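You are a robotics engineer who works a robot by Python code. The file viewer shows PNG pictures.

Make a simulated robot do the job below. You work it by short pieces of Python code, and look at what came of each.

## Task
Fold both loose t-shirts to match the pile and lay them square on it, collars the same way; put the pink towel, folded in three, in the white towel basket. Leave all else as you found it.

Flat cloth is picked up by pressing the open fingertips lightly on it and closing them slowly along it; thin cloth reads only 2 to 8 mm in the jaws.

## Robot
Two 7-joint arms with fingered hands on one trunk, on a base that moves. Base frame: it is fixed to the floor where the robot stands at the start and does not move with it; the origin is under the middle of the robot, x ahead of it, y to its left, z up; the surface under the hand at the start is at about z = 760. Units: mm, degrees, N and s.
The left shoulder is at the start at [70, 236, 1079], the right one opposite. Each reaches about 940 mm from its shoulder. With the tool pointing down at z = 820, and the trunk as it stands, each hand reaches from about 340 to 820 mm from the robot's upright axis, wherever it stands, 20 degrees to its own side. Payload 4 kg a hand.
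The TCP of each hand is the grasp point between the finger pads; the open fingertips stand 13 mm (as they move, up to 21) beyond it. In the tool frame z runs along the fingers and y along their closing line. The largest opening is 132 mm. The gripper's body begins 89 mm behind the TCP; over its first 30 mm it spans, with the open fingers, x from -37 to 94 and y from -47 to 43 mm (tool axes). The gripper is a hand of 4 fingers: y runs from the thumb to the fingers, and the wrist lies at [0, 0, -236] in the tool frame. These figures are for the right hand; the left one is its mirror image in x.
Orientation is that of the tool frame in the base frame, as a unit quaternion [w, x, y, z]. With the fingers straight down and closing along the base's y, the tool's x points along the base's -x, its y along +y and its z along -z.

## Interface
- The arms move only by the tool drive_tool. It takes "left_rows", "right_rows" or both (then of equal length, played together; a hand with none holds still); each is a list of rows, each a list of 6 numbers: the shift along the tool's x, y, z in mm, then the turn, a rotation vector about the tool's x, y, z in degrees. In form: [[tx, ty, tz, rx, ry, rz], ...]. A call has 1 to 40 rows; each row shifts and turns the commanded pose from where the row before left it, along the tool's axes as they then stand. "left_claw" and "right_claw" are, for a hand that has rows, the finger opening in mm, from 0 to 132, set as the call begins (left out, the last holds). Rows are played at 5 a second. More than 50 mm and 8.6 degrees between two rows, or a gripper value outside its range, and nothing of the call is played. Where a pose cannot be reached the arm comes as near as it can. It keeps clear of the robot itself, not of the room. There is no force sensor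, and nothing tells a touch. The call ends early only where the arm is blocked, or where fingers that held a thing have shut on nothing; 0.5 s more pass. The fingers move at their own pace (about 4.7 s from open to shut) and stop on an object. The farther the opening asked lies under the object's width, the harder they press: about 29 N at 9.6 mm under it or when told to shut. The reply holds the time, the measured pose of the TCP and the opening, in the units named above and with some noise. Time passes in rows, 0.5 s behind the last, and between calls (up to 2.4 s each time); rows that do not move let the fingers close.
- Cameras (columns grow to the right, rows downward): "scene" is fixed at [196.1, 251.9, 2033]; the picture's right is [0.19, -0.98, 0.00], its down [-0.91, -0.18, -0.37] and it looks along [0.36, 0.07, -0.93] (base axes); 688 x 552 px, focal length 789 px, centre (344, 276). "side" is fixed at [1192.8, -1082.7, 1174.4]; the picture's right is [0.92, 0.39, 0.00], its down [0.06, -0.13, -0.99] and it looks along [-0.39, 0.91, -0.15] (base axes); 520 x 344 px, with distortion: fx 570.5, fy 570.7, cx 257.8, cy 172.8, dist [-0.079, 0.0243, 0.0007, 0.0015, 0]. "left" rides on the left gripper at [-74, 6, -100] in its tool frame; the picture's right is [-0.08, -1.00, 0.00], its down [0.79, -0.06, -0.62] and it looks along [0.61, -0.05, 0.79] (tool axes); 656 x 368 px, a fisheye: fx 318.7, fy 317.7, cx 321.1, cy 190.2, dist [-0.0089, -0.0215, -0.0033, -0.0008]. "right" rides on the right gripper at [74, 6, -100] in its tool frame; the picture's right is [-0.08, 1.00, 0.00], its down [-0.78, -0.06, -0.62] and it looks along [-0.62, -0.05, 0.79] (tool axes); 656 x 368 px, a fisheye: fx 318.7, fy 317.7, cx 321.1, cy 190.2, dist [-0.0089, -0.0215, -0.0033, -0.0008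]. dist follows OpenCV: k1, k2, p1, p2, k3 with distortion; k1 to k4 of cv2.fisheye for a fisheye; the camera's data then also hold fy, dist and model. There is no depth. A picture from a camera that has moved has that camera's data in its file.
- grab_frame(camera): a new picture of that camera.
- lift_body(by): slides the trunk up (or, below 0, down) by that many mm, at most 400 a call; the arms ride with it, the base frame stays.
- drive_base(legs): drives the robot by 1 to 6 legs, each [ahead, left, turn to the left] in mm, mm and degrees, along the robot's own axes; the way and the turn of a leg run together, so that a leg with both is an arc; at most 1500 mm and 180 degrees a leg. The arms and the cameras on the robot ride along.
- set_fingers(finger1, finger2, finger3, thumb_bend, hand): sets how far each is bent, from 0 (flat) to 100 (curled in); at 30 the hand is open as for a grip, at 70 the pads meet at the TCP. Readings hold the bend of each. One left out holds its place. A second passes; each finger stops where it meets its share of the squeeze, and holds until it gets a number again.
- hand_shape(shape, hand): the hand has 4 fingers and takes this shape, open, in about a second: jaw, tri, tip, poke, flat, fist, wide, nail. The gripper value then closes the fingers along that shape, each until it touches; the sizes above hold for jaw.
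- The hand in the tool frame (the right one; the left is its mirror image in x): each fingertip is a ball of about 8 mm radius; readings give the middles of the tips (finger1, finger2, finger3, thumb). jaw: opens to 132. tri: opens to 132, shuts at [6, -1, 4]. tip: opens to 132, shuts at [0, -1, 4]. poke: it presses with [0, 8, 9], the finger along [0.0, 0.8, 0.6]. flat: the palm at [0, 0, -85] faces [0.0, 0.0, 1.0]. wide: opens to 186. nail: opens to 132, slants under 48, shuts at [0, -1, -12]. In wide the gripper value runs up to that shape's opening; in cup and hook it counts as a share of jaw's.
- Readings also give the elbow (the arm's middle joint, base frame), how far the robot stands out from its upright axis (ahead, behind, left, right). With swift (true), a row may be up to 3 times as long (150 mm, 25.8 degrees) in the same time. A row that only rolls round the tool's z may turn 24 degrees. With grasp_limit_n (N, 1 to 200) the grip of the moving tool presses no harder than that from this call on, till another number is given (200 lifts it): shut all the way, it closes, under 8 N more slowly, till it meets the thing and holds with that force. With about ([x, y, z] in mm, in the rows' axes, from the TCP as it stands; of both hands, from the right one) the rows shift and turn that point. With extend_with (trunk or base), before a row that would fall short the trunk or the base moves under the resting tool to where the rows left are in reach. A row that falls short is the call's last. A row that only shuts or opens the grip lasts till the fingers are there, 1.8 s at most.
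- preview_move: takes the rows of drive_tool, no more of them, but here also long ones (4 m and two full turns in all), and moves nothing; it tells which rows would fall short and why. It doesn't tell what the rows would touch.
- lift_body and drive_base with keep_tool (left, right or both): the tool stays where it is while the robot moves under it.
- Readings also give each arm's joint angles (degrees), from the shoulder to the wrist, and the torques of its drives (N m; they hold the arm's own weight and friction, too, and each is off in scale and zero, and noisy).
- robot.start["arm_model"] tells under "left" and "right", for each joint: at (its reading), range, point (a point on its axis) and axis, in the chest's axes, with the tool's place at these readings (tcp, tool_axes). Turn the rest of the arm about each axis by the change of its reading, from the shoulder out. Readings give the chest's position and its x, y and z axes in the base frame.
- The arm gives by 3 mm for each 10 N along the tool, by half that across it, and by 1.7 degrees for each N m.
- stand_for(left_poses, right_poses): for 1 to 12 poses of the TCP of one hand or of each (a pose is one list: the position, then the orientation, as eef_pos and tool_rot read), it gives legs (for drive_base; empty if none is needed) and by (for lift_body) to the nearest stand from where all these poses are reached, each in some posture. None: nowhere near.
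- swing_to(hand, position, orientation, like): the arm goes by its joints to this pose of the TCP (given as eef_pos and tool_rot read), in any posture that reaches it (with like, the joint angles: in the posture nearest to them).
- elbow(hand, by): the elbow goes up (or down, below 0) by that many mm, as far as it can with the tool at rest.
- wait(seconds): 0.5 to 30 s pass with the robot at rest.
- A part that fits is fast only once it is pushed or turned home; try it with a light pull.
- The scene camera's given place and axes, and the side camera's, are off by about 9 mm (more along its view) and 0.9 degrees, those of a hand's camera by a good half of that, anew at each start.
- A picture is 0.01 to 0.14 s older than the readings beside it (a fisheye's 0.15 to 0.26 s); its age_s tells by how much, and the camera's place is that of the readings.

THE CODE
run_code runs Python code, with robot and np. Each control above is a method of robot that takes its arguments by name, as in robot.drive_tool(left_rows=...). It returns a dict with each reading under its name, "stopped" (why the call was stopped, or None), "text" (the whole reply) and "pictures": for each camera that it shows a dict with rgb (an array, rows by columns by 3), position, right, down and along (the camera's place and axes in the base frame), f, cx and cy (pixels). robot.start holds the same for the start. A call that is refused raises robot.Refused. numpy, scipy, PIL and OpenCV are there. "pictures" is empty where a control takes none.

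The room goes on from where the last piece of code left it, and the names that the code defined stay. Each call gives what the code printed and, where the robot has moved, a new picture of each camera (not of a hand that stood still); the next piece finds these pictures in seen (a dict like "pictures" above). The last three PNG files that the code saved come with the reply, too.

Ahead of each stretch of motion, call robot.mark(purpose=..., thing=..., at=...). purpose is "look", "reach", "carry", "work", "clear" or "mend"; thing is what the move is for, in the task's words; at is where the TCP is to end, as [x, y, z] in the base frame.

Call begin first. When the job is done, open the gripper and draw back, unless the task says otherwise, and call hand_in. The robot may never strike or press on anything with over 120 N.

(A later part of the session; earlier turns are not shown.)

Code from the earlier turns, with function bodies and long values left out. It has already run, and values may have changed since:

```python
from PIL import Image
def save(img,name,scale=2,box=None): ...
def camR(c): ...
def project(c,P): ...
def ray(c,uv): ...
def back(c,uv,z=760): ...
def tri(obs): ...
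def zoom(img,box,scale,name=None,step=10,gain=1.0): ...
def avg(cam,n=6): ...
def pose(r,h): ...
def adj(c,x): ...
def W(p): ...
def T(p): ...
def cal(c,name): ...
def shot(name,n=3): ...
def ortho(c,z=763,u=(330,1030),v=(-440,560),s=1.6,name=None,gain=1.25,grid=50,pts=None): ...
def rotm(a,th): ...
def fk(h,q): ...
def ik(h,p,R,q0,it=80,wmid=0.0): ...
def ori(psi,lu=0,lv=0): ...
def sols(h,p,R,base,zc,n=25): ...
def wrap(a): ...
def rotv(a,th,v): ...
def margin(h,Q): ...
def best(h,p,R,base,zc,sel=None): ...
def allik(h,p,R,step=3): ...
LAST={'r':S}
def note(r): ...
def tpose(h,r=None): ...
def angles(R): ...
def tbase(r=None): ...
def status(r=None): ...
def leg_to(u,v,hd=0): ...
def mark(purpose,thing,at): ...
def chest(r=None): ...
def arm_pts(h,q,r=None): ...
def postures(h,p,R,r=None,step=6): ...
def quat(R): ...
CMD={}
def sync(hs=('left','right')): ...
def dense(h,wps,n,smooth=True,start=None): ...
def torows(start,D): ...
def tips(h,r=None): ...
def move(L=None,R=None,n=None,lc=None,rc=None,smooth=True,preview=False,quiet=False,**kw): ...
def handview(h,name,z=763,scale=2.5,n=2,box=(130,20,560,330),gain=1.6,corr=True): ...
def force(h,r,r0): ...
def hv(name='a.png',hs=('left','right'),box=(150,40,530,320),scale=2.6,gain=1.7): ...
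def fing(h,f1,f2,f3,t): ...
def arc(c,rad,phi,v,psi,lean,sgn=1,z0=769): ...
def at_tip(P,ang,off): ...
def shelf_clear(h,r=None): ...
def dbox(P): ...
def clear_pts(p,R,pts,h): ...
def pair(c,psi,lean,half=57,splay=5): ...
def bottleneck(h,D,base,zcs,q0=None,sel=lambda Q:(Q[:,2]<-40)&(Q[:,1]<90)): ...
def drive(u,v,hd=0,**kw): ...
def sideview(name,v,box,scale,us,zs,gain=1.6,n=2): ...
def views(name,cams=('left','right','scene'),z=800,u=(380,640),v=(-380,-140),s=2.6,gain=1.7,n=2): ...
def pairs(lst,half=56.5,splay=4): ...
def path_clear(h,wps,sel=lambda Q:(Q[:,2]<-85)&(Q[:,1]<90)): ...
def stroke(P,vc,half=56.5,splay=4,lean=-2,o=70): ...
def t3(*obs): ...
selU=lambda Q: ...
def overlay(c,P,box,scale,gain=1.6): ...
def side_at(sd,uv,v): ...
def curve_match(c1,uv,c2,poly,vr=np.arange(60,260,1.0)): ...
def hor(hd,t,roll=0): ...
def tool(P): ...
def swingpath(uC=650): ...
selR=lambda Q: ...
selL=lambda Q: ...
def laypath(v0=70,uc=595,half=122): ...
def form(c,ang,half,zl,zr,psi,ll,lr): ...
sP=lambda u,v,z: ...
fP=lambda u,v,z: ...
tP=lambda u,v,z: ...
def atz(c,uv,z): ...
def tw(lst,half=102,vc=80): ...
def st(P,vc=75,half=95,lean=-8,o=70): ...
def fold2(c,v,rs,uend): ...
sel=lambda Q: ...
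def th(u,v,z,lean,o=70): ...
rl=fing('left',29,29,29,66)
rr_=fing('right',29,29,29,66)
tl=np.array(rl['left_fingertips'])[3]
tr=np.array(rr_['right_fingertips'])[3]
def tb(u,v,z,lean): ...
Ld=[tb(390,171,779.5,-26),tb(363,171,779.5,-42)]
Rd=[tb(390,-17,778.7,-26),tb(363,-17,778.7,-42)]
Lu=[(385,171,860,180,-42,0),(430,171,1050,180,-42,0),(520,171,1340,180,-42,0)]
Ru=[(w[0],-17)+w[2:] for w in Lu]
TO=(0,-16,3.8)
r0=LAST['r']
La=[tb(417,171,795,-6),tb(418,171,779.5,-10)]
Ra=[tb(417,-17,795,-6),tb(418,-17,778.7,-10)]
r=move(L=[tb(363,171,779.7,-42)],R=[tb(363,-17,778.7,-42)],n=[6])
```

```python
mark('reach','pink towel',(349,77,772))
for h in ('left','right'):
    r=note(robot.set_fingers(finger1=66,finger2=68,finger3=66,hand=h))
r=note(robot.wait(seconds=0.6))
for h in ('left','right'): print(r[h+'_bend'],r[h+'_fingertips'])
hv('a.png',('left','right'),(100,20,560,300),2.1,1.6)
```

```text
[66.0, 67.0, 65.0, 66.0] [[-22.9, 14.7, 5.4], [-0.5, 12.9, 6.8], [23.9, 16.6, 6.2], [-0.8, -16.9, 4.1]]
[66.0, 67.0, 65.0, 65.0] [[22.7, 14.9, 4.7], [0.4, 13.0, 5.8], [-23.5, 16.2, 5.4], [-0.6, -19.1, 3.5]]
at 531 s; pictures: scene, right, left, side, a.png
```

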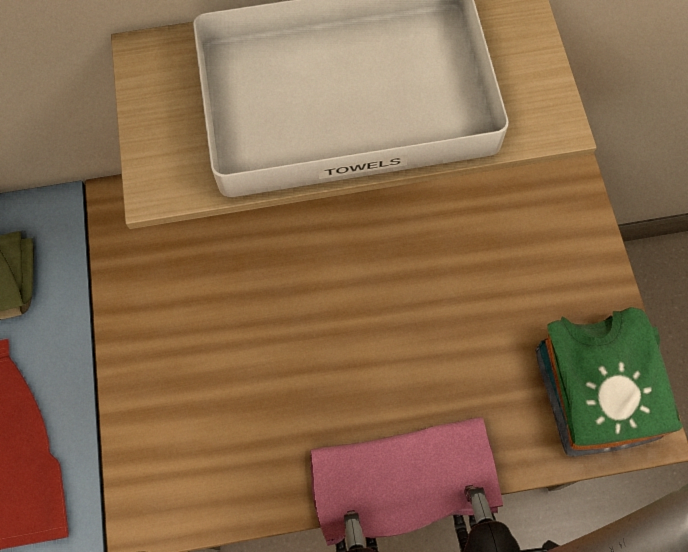

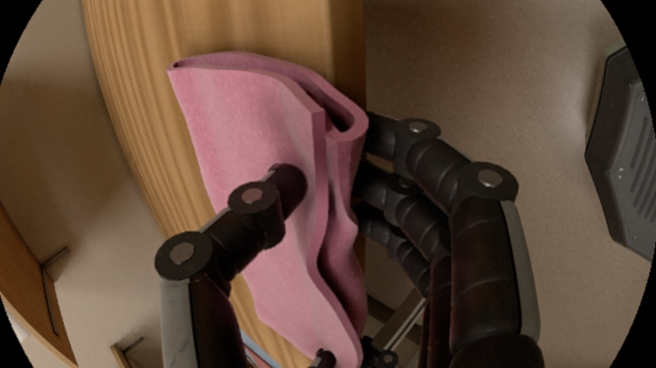

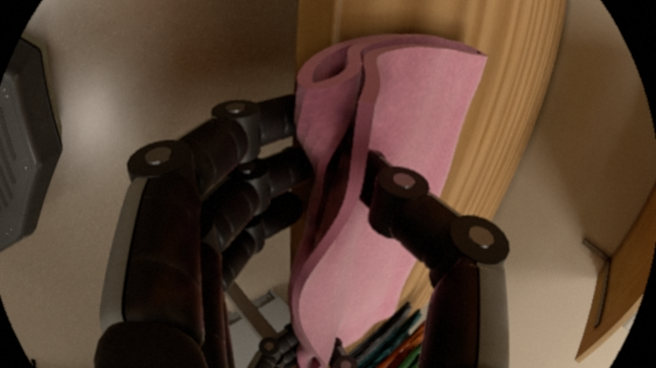

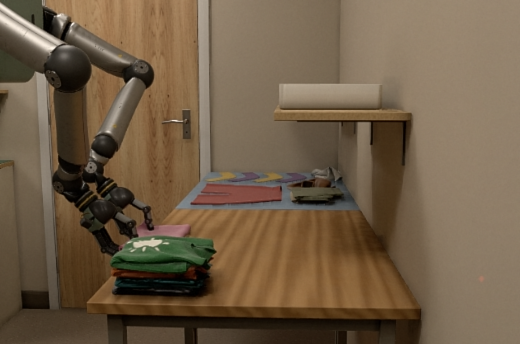

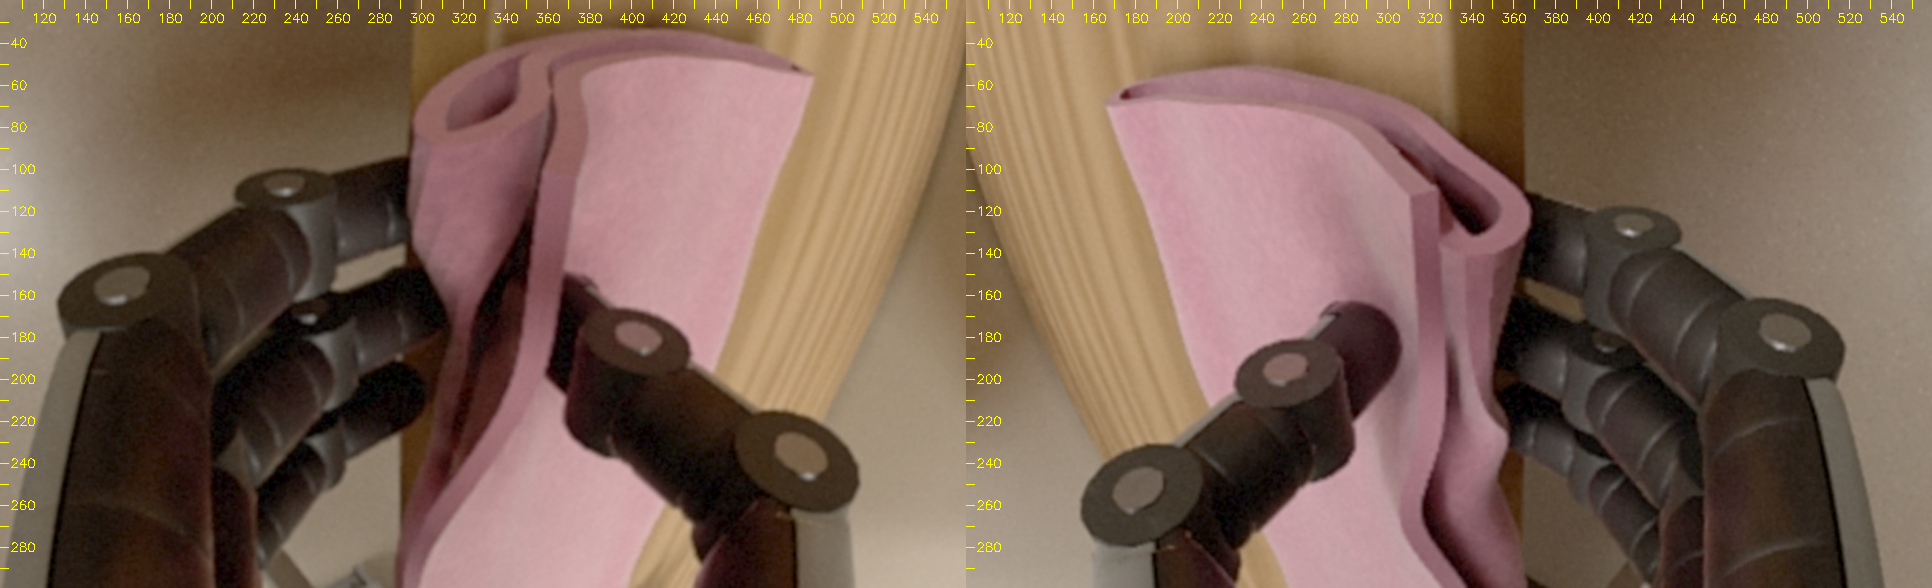

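```python
fing('left',67,71,67,70); fing('right',67,71,67,70)
mark('carry','pink towel',(415,77,960))
Lu=[(352,170,795,180,-42,0),(378,169,860,180,-42,0),(415,169,960,180,-42,0)]; Ru=[(w[0],154-w[1])+w[2:] for w in Lu]
r=move(L=Lu,R=Ru,n=[3,4,4])
for h in ('left','right'): print(r[h+'_bend'],r[h+'_fingertips'])
hv('a.png',('left','right'),(100,20,560,300),2.1,1.6)
sideview('b.png',-62,(100,130,240,260),7,[400,450,500],[800,850,900,950])
```

```text
left open 21.5 [67.0, 68.0, 66.0, 68.0] [[-23.4, 12.7, 5.5], [-0.2, 12.0, 4.8], [22.2, 13.3, 5.1], [-0.9, -15.1, 4.4]]
right open 23.6 [66.0, 68.0, 66.0, 68.0] [[23.1, 14.1, 5.3], [-0.1, 11.2, 6.4], [-23.2, 15.0, 6.0], [-0.2, -17.0, 5.3]]
["left joints allow a turn about the tool's z of: [200.0, -360.0]", "right joints allow a turn about the tool's z of: [360.0, -200.0]"]
left at [415.3 168.5 959.9] [180.  -42.1   0.1] err [ 0.3 -0.5 -0.1] open 20.3 q [ 46.  33. -75. 118. -70. -78. -33.] tip z [939.3 940.2 940.1 957.5]
right at [413.9 -15.3 959.8] [180.  -42.1  -0.2] err [-1.1 -0.3 -0.2] open 22.0 q [ 44.  34. -74. 118. -70. -78. -34.] tip z [938.3 939.5 939.7 958.5]
[67.0, 68.0, 67.0, 69.0] [[-23.4, 12.7, 5.5], [-0.2, 11.8, 5.1], [22.6, 12.1, 5.0], [-0.1, -13.5, 4.7]]
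[67.0, 67.0, 66.0, 68.0] [[23.1, 14.1, 5.3], [-0.1, 11.2, 6.4], [-23.2, 13.7, 4.0], [0.2, -15.8, 5.3]]
at 537 s; pictures: scene, right, left, side, a.png, b.png
```

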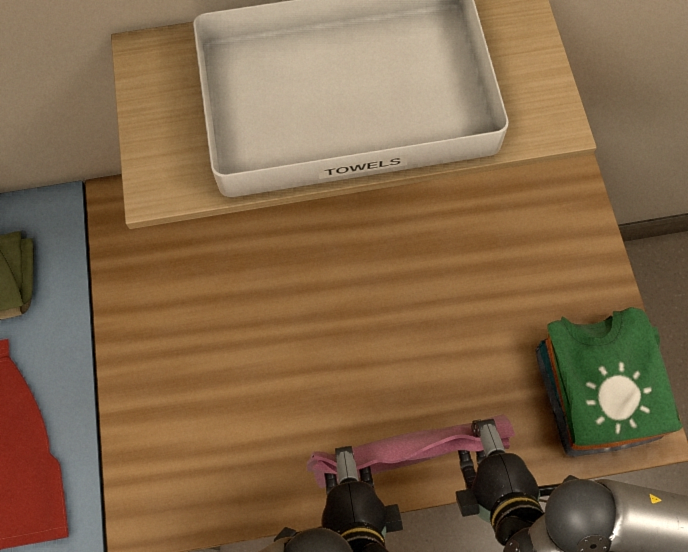

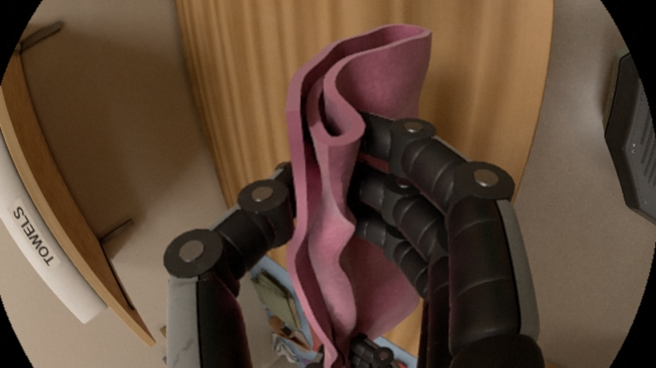

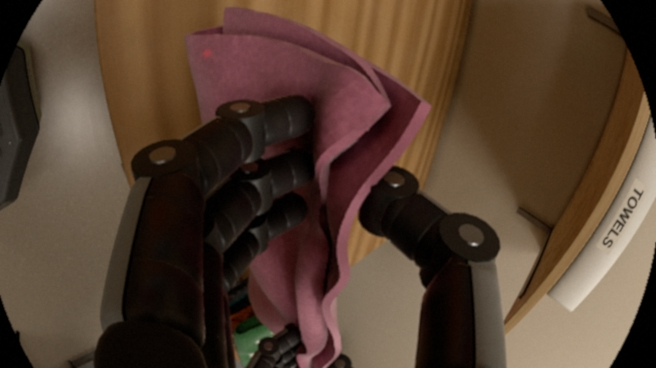

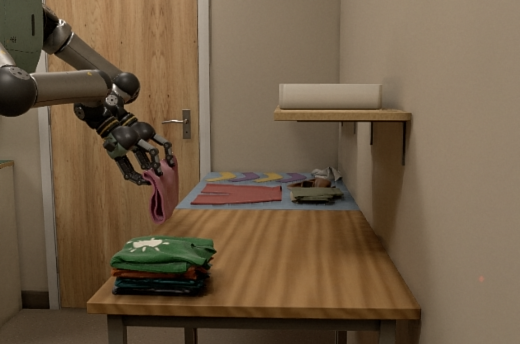

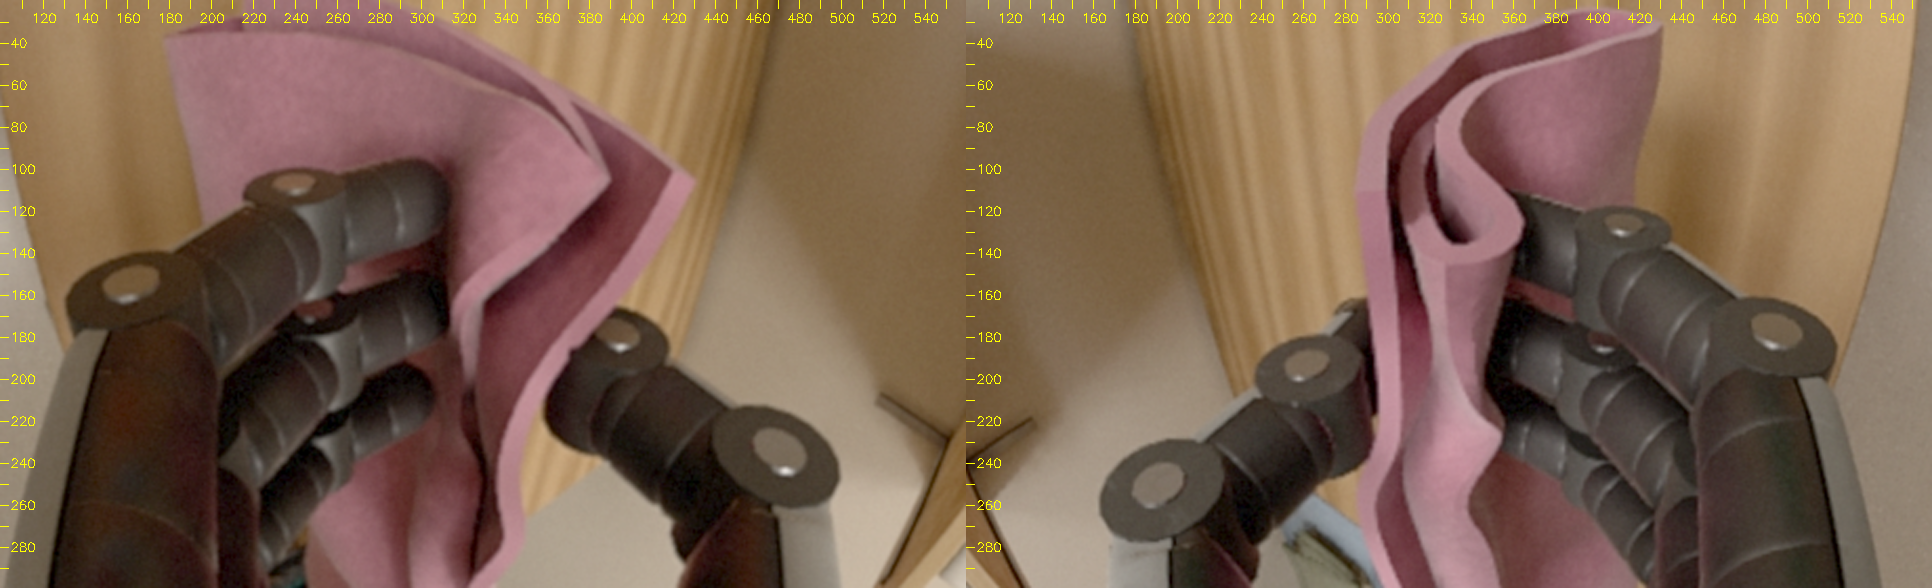

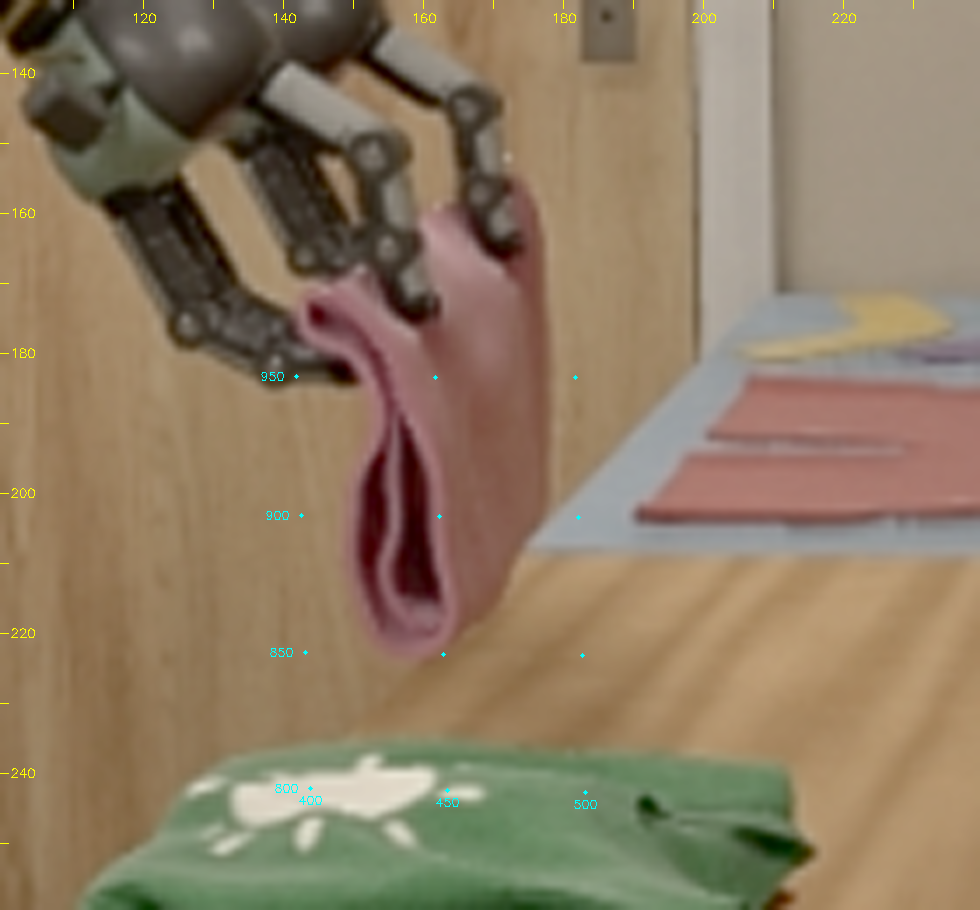

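```python
sc=shot('scene',4); sd=shot('side',4)
a=ortho(sc,z=1192,u=(700,1020),v=(-140,310),s=2.1,gain=1.1,grid=20); b=ortho(sc,z=1137,u=(700,1020),v=(-140,310),s=2.1,gain=1.1,grid=20)
Image.fromarray(np.hstack([a,b])).save('a.png')
sideview('b.png',-98,(260,60,420,140),8,[740,800,900,980],[1135,1192])
```

```text
at 537 s; pictures: a.png, b.png
```

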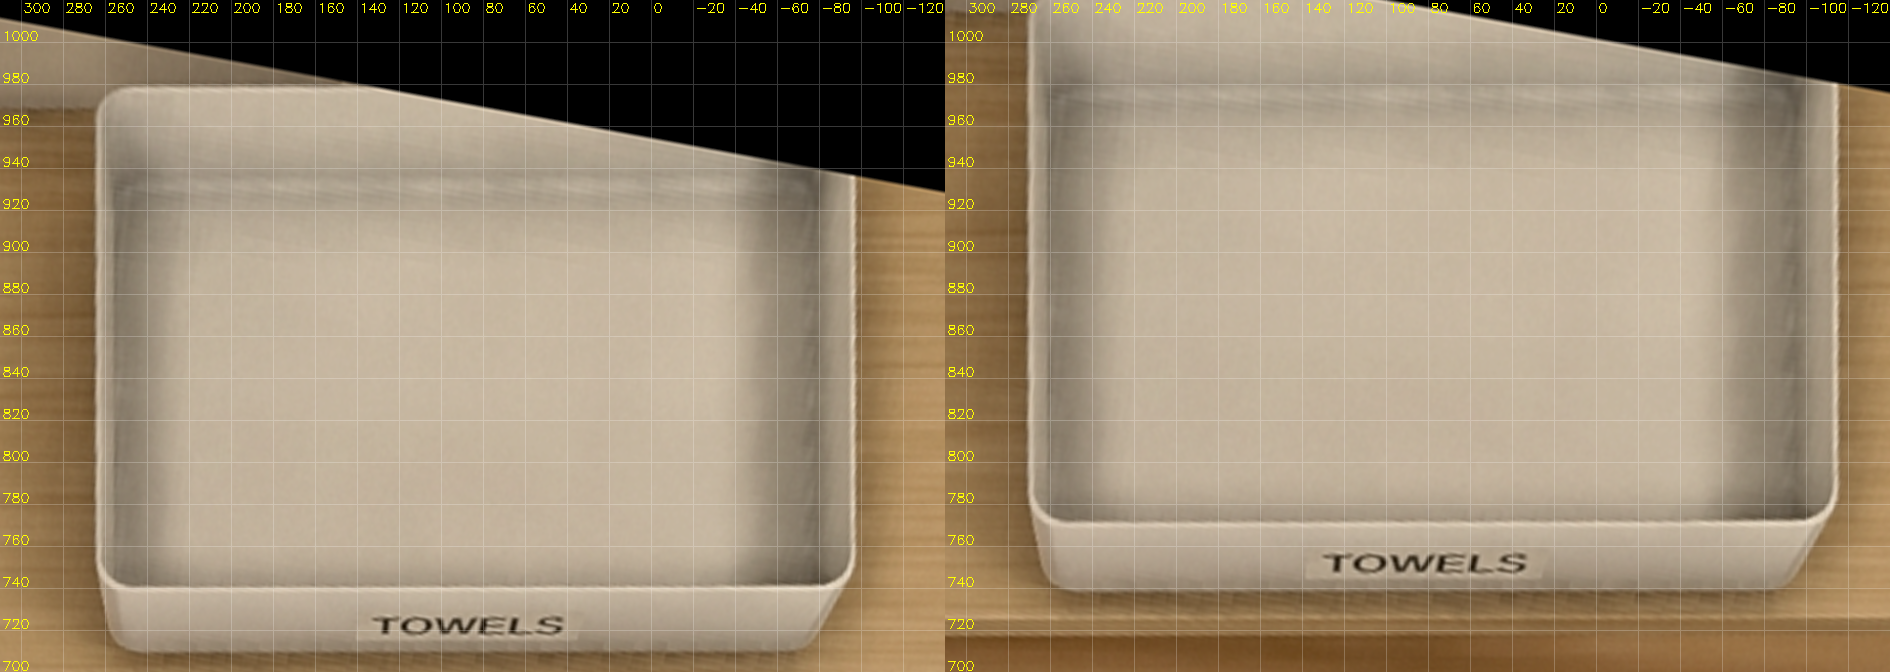

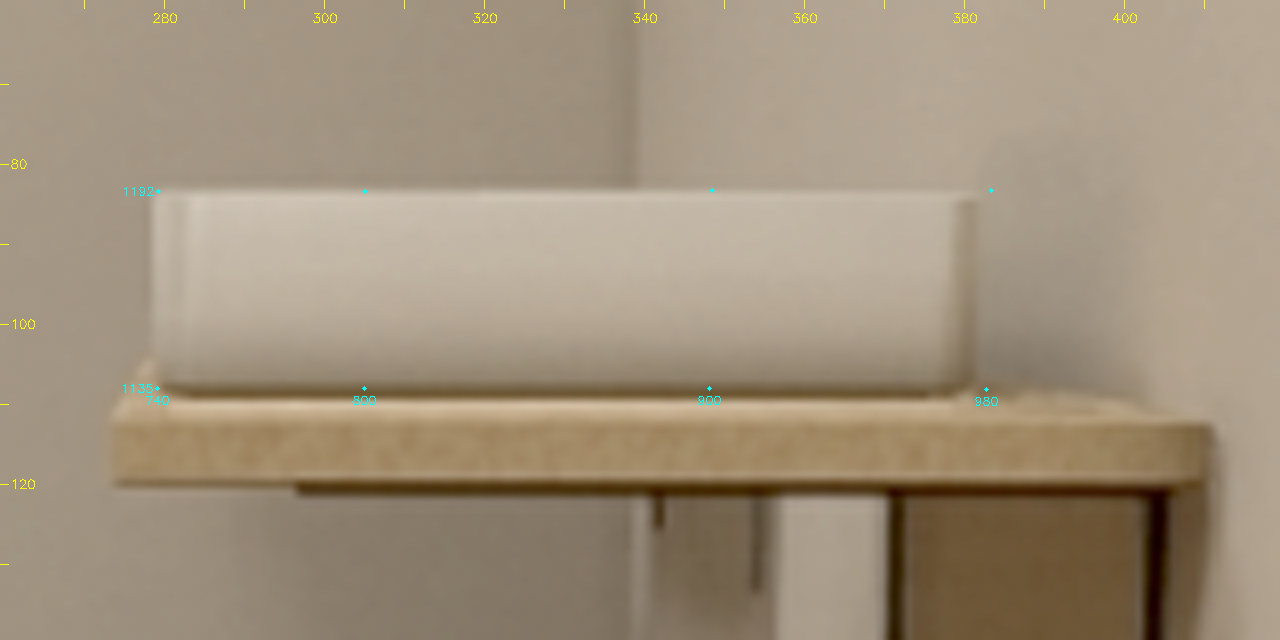

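```python
mark('carry','pink towel',(735,84,1335))
Lu=[(460,171,1120,180,-42,0),(540,174,1335,180,-42,0)]; Ru=[(460,-13,1120,180,-42,0),(540,-10,1335,180,-42,0)]
move(L=Lu,R=Ru,n=[6,8],preview=True)
r=move(L=Lu,R=Ru,n=[6,8])
if not r['stopped'] and abs(tpose('left')[0][2]-1335)<8 and abs(tpose('right')[0][2]-1335)<8:
    drive(104,77,0)
    for h in CMD: CMD[h][3]%=360
sideview('b.png',-56,(200,0,420,140),6,[740,800,900,980],[1135,1192,1250])
```

```text
left rows 14 max step 29.2 0.0
right rows 14 max step 29.2 0.0
every row is in reach
["left joints allow a turn about the tool's z of: [170.0, -180.0]", "right joints allow a turn about the tool's z of: [180.0, -180.0]"]
left at [ 540.3  173.5 1335. ] [180.  -42.1   0.1] err [ 0.3 -0.5 -0. ] open 20.3 q [ 133.   25. -110.  109.  -71.   -5.   -8.] tip z [1314.4 1315.3 1315.2 1332.6]
right at [ 538.4  -10.2 1334.5] [180.  -42.1  -0. ] err [-1.6 -0.2 -0.5] open 22.0 q [ 133.   24. -109.  109.  -72.   -6.   -6.] tip z [1313.1 1314.2 1314.4 1332.4]
t 545.7 base [104.1  76.    0. ] chest z 1389.3
left [ 738.   171.1 1333.5] [179.7 -42.    0.3] open 20.3 q [ 133.1   25.2 -109.8  108.8  -71.    -5.4   -7.6] elbow [ 420.8  433.7 1605.1]
right [ 735.7  -12.1 1333.1] [179.7 -42.    0.1] open 22.0 q [ 132.7   24.3 -109.1  108.6  -72.    -5.6   -6.4] elbow [ 422.9 -274.3 1605.1]
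at 547 s; pictures: scene, right, left, side, b.png
```

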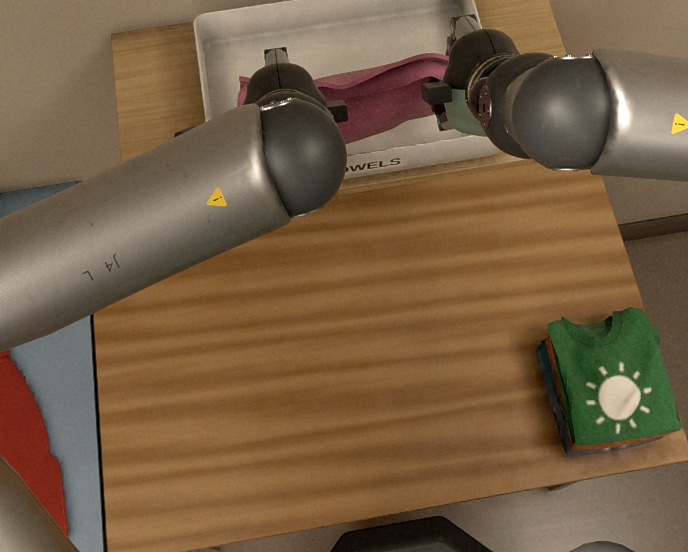

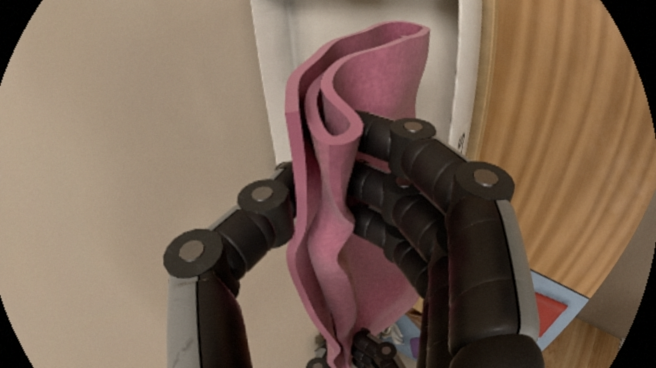

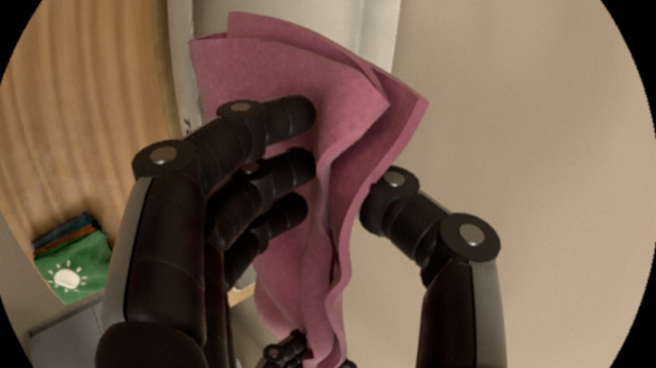

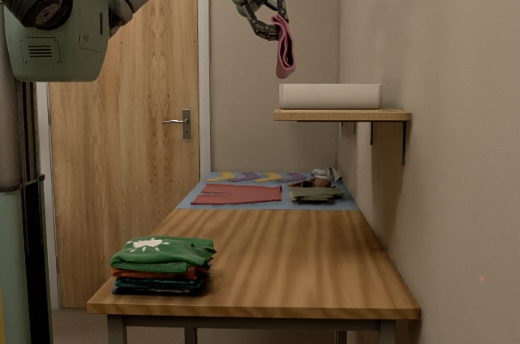

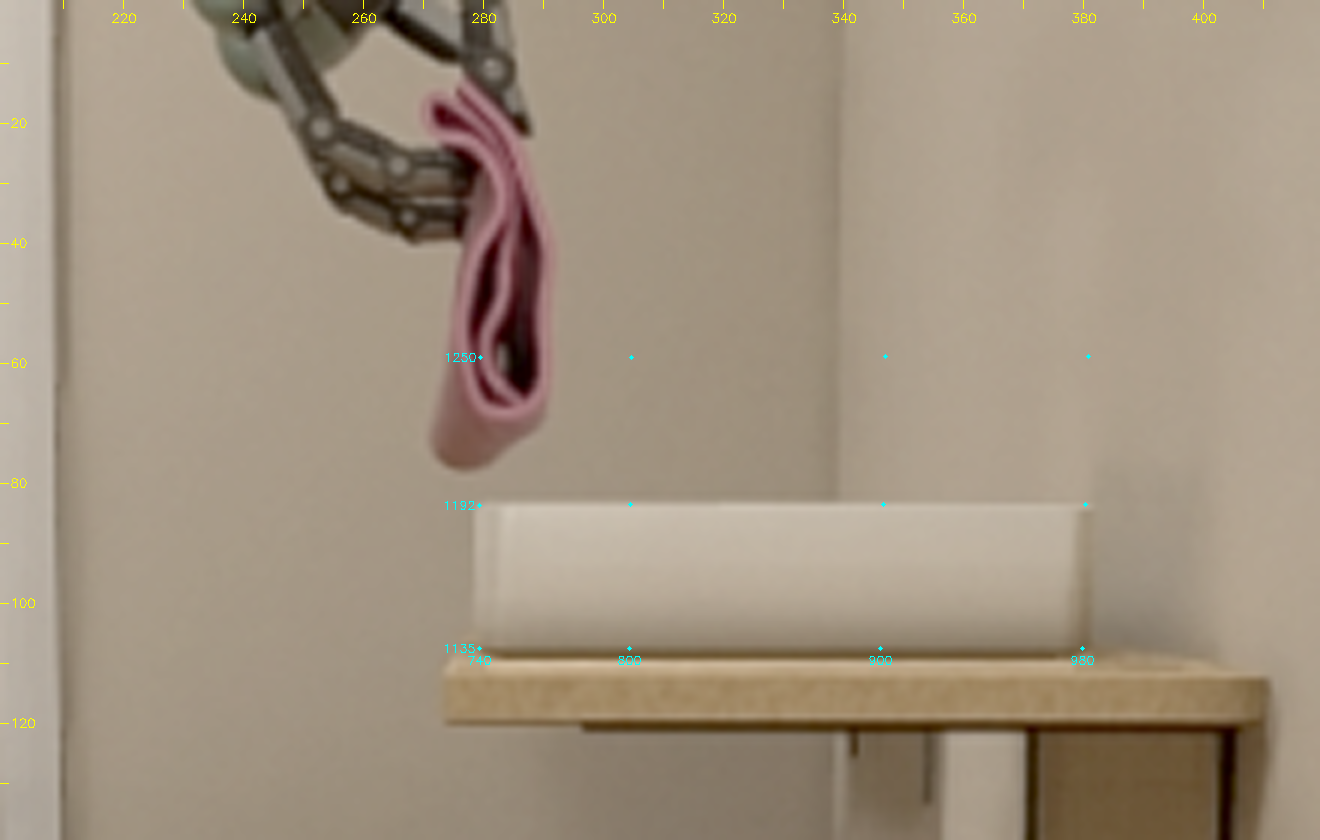

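```python
mark('carry','pink towel',(846,84,1170))
P=tw([(840,1328,-42),(922,1298,-42),(934,1262,-42),(931,1246,-42),(904,1235,-41),(876,1212,-38),(857,1188,-34)],half=92,vc=84)
n=[5,5,3,2,3,3,3]
move(**P,n=n,preview=True)
r=move(**P,n=n)
print(tips('left'),tips('right'))
views('b.png',cams=('left','right','scene'),z=1150,u=(720,1010),v=(-110,280),s=1.65,gain=1.2)
sideview('a.png',-8,(230,20,410,140),7,[740,800,900,980],[1135,1192,1250])
```

```text
left rows 24 max step 22.1 1.4
right rows 24 max step 22.7 1.4
every row is in reach
["left joints allow a turn about the tool's z of: [160.0, -220.0]", "right joints allow a turn about the tool's z of: [220.0, -160.0]"]
left at [ 855.   176.  1189.3] [-179.8  -33.9    0.1] err [-2.  -0.   1.3] open 19.9 q [ 114.   16. -118.   80.  -58.   -4.  -25.] tip z [1169.5 1169.9 1170.5 1185.7]
right at [ 855.4   -8.1 1189.4] [179.9 -34.    0.2] err [-1.6 -0.1  1.4] open 22.0 q [ 113.   14. -118.   78.  -58.   -4.  -25.] tip z [1169.2 1169.8 1170.4 1185.2]
[[ 847.4  199.3 1177.5]
 [ 847.9  176.1 1177.9]
 [ 847.8  153.3 1178.5]
 [ 868.5  176.5 1193.7]] [[ 846.6  -31.3 1177.2]
 [ 849.7   -8.1 1177.8]
 [ 846.3   15.1 1178.4]
 [ 870.8   -7.8 1193.2]]
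at 553 s; pictures: scene, right, left, side, b.png, a.png
```

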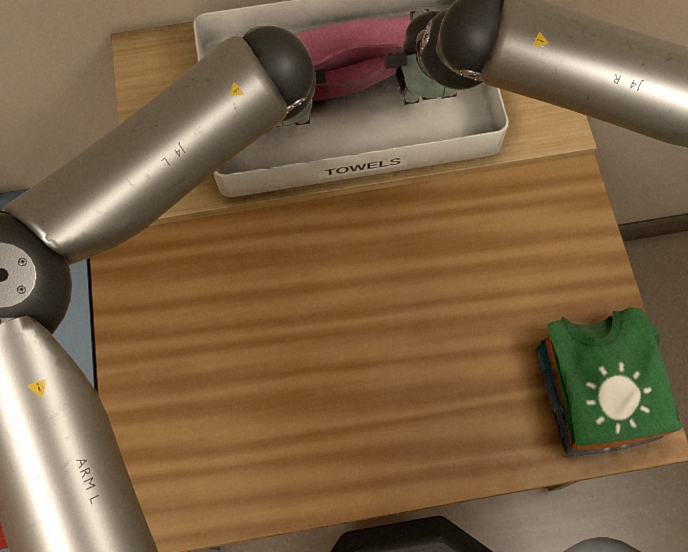

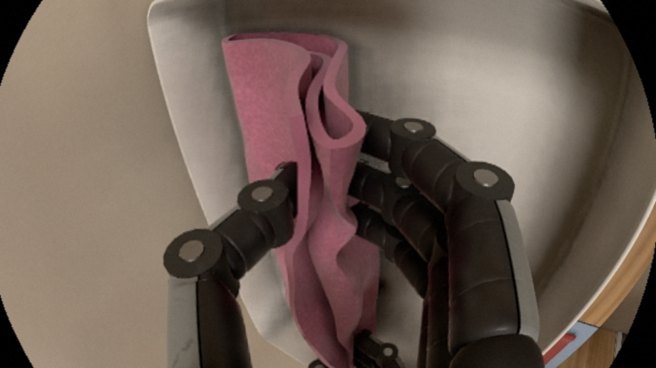

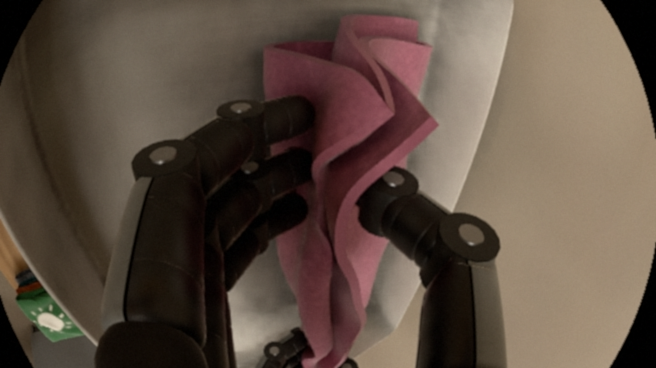

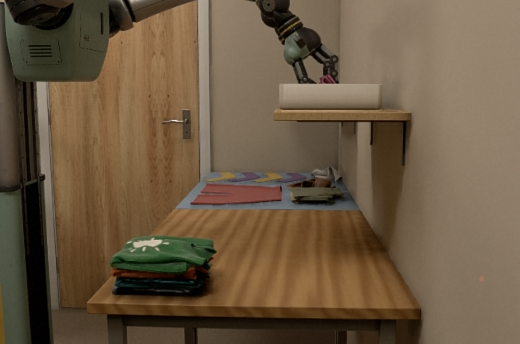

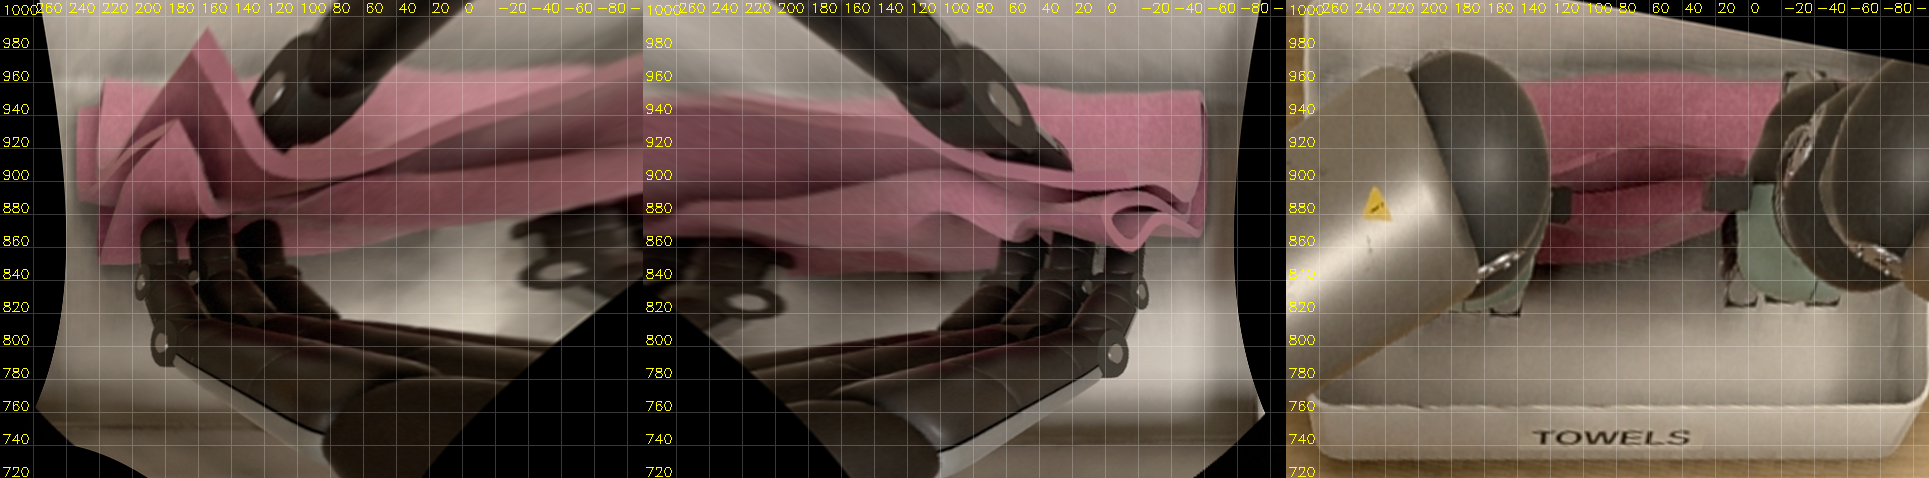

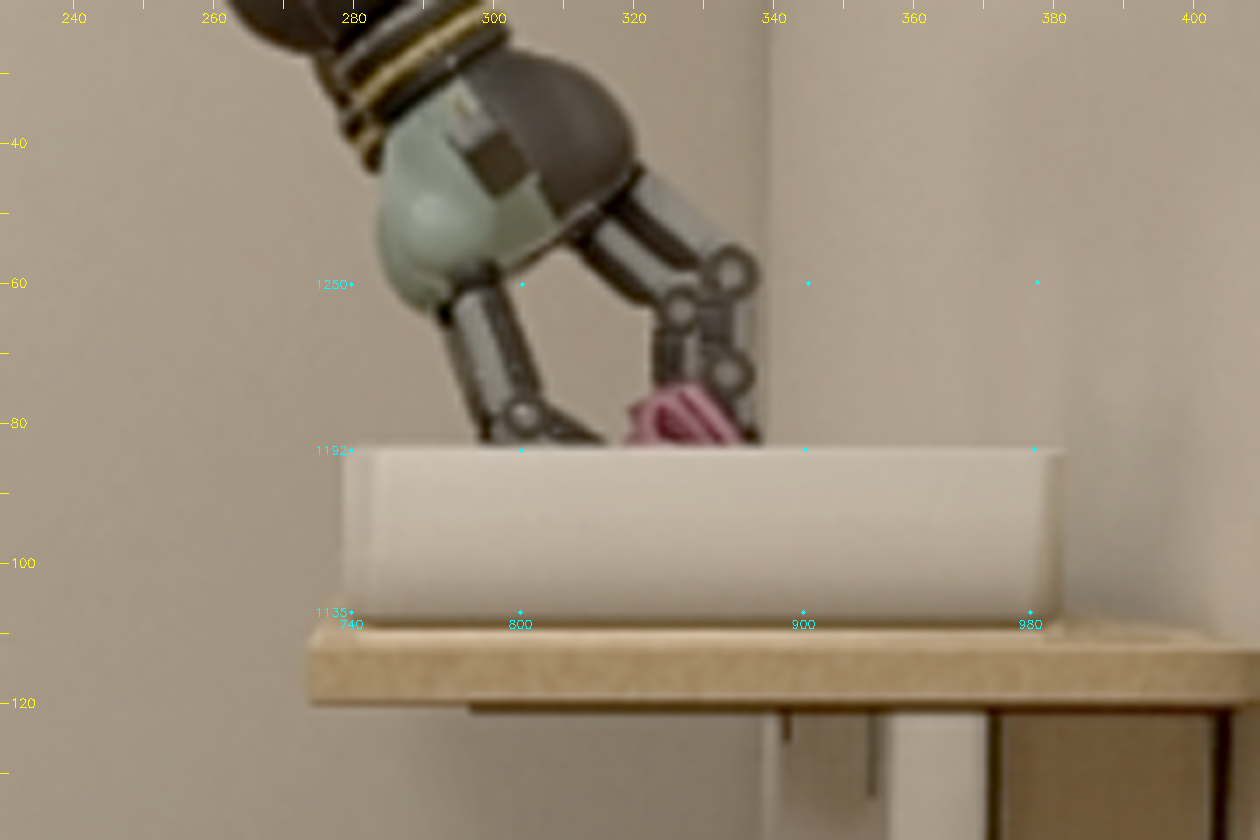

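```python
mark('carry','pink towel',(830,84,1168))
P=tw([(838,1180,-32),(830,1168,-30)],half=93,vc=84)
r=move(**P,n=[3,3])
print(tips('left'),tips('right'))
views('b.png',cams=('left','right','scene'),z=1148,u=(720,1010),v=(-110,280),s=1.65,gain=1.2)
sideview('a.png',-8,(230,20,410,140),7,[740,800,900,980],[1135,1192,1250])
```

```text
["left joints allow a turn about the tool's z of: [160.0, -210.0]", "right joints allow a turn about the tool's z of: [210.0, -160.0]"]
left at [ 827.7  177.4 1169.6] [-179.9  -30.1    0.1] err [-2.3  0.4  1.6] open 19.8 q [ 113.   18. -118.   83.  -60.   -3.  -24.] tip z [1150.4 1150.5 1151.3 1165.1]
right at [ 829.1   -9.4 1169.3] [179.8 -30.2   0.2] err [-0.9 -0.4  1.3] open 22.0 q [ 113.   16. -117.   82.  -60.   -4.  -23.] tip z [1149.7 1150.1 1150.9 1164.1]
[[ 819.4  200.7 1158.4]
 [ 820.9  177.2 1158.5]
 [ 819.8  154.7 1159.3]
 [ 841.5  177.9 1173.1]] [[ 819.5  -32.5 1157.7]
 [ 822.7   -9.3 1158.1]
 [ 819.4   13.8 1158.9]
 [ 844.8   -9.  1172.1]]
at 554 s; pictures: scene, right, left, side, b.png, a.png
```

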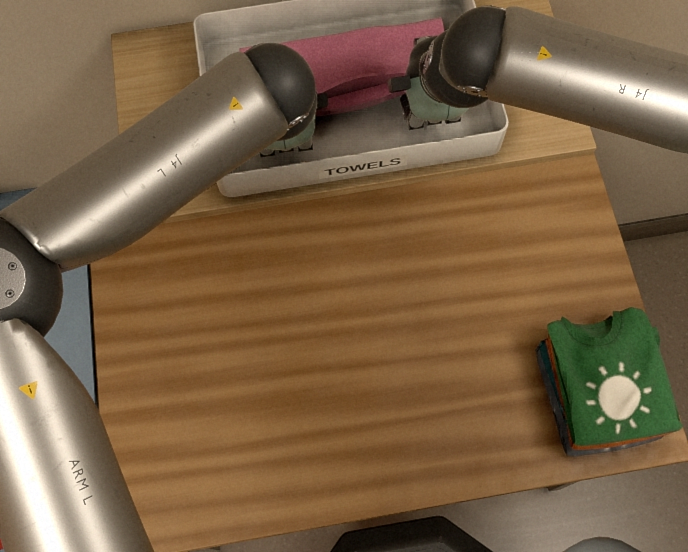

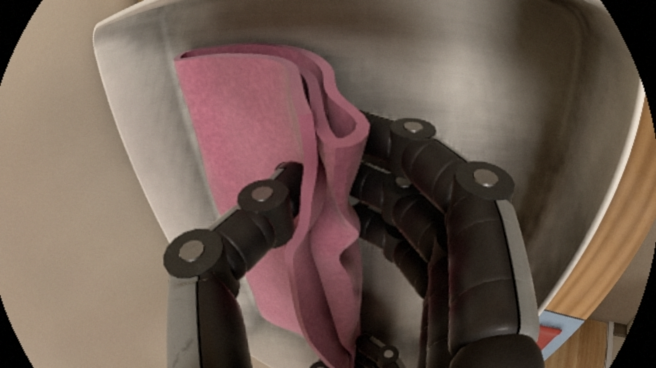

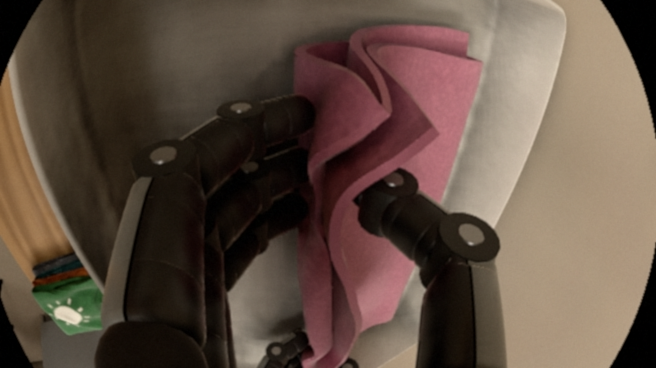

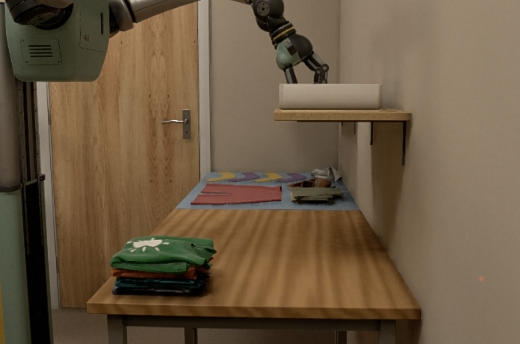

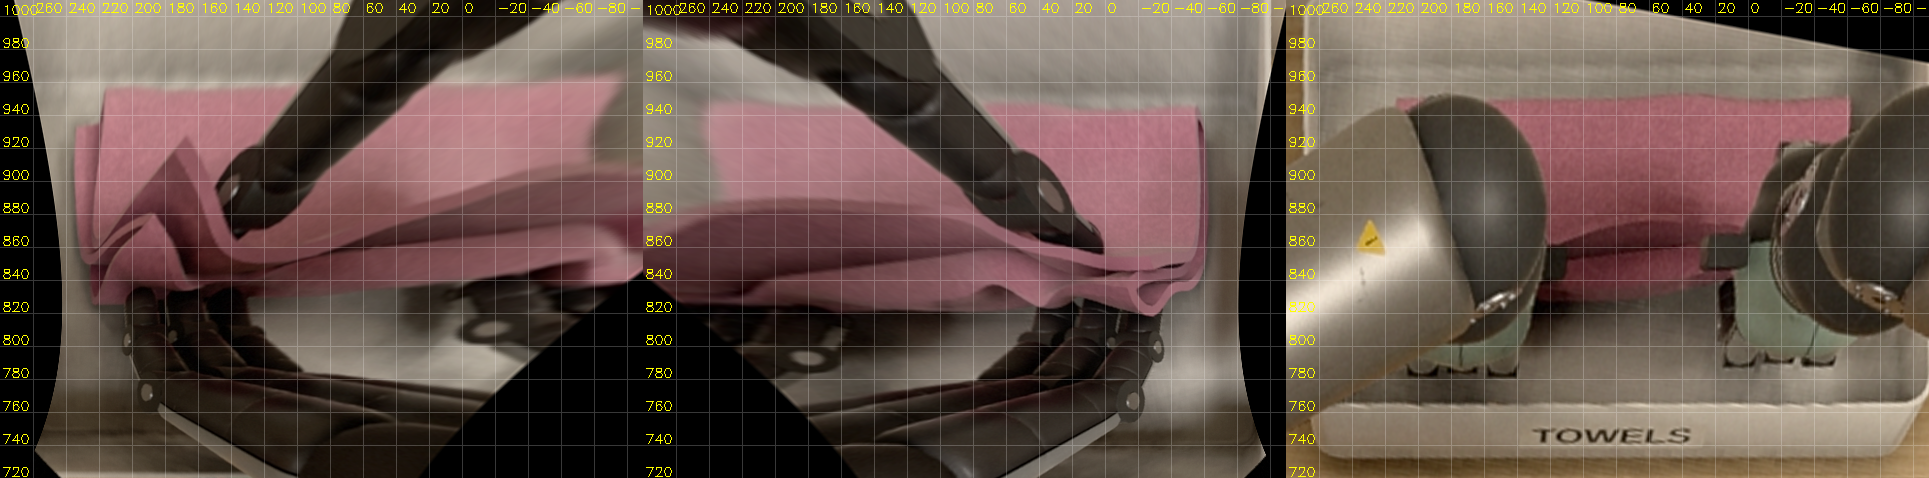

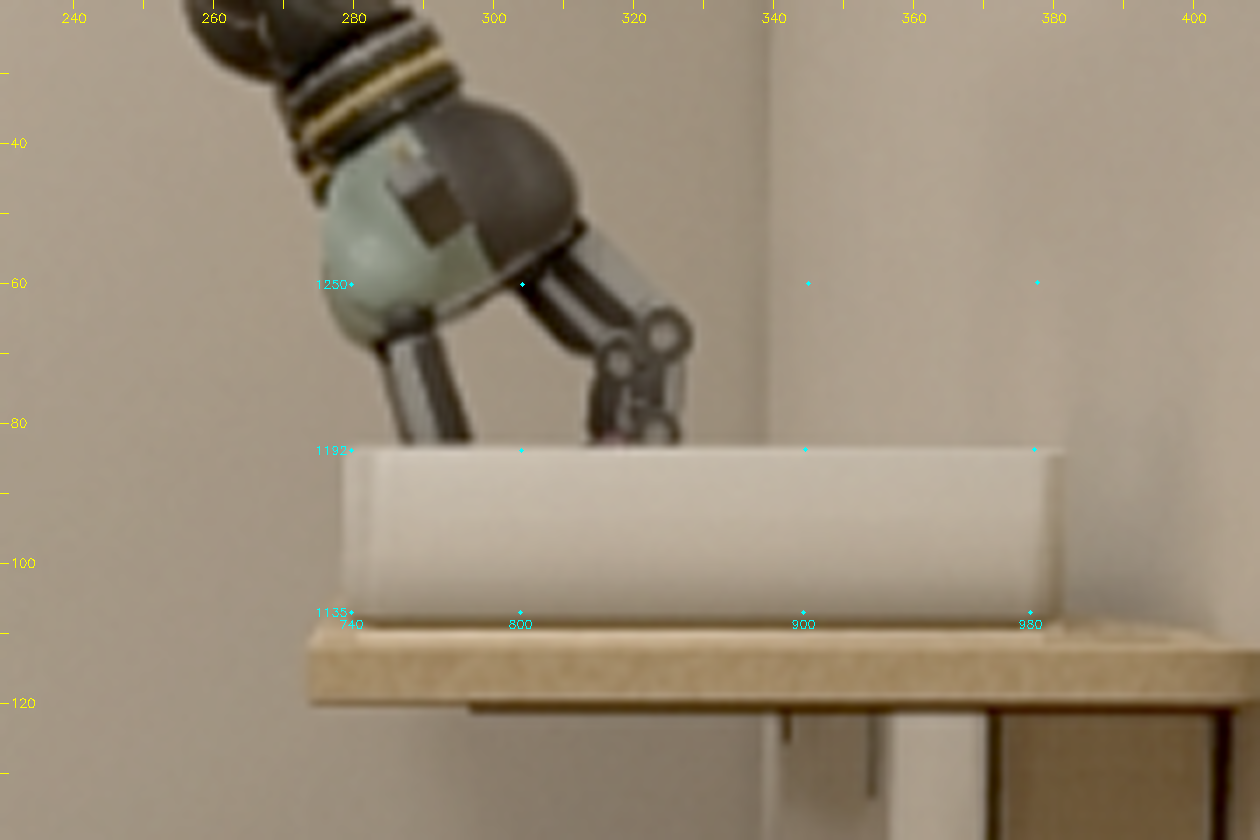

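```python
mark('clear','pink towel',(815,84,1245))
P=tw([(830,1169,-29),(829,1172,-27),(818,1205,-22),(815,1245,-18)],half=93,vc=84)
r=move(**P,n=[3,2,3,3],lc=38,rc=38)
views('b.png',cams=('left','right','scene'),z=1150,u=(720,1010),v=(-110,280),s=1.65,gain=1.2)
hv('a.png',('left','right'),(100,0,560,300),2.1,1.4)
```

```text
["left joints allow a turn about the tool's z of: [160.0, -210.0]", "right joints allow a turn about the tool's z of: [210.0, -160.0]"]
left at [ 813.5  176.7 1247.2] [179.9 -17.9   0.3] err [-1.5 -0.3  2.2] open 38.4 q [ 119.   12. -116.   68.  -72.   19.  -33.] tip z [1226.3 1225.9 1225.9 1244. ]
right at [ 814.2   -8.5 1247. ] [179.9 -18.1  -0.3] err [-0.8  0.5  2. ] open 37.0 q [ 118.   10. -115.   66.  -72.   18.  -33.] tip z [1224.9 1226.1 1225.9 1244.3]
at 557 s; pictures: scene, right, left, side, b.png, a.png
```

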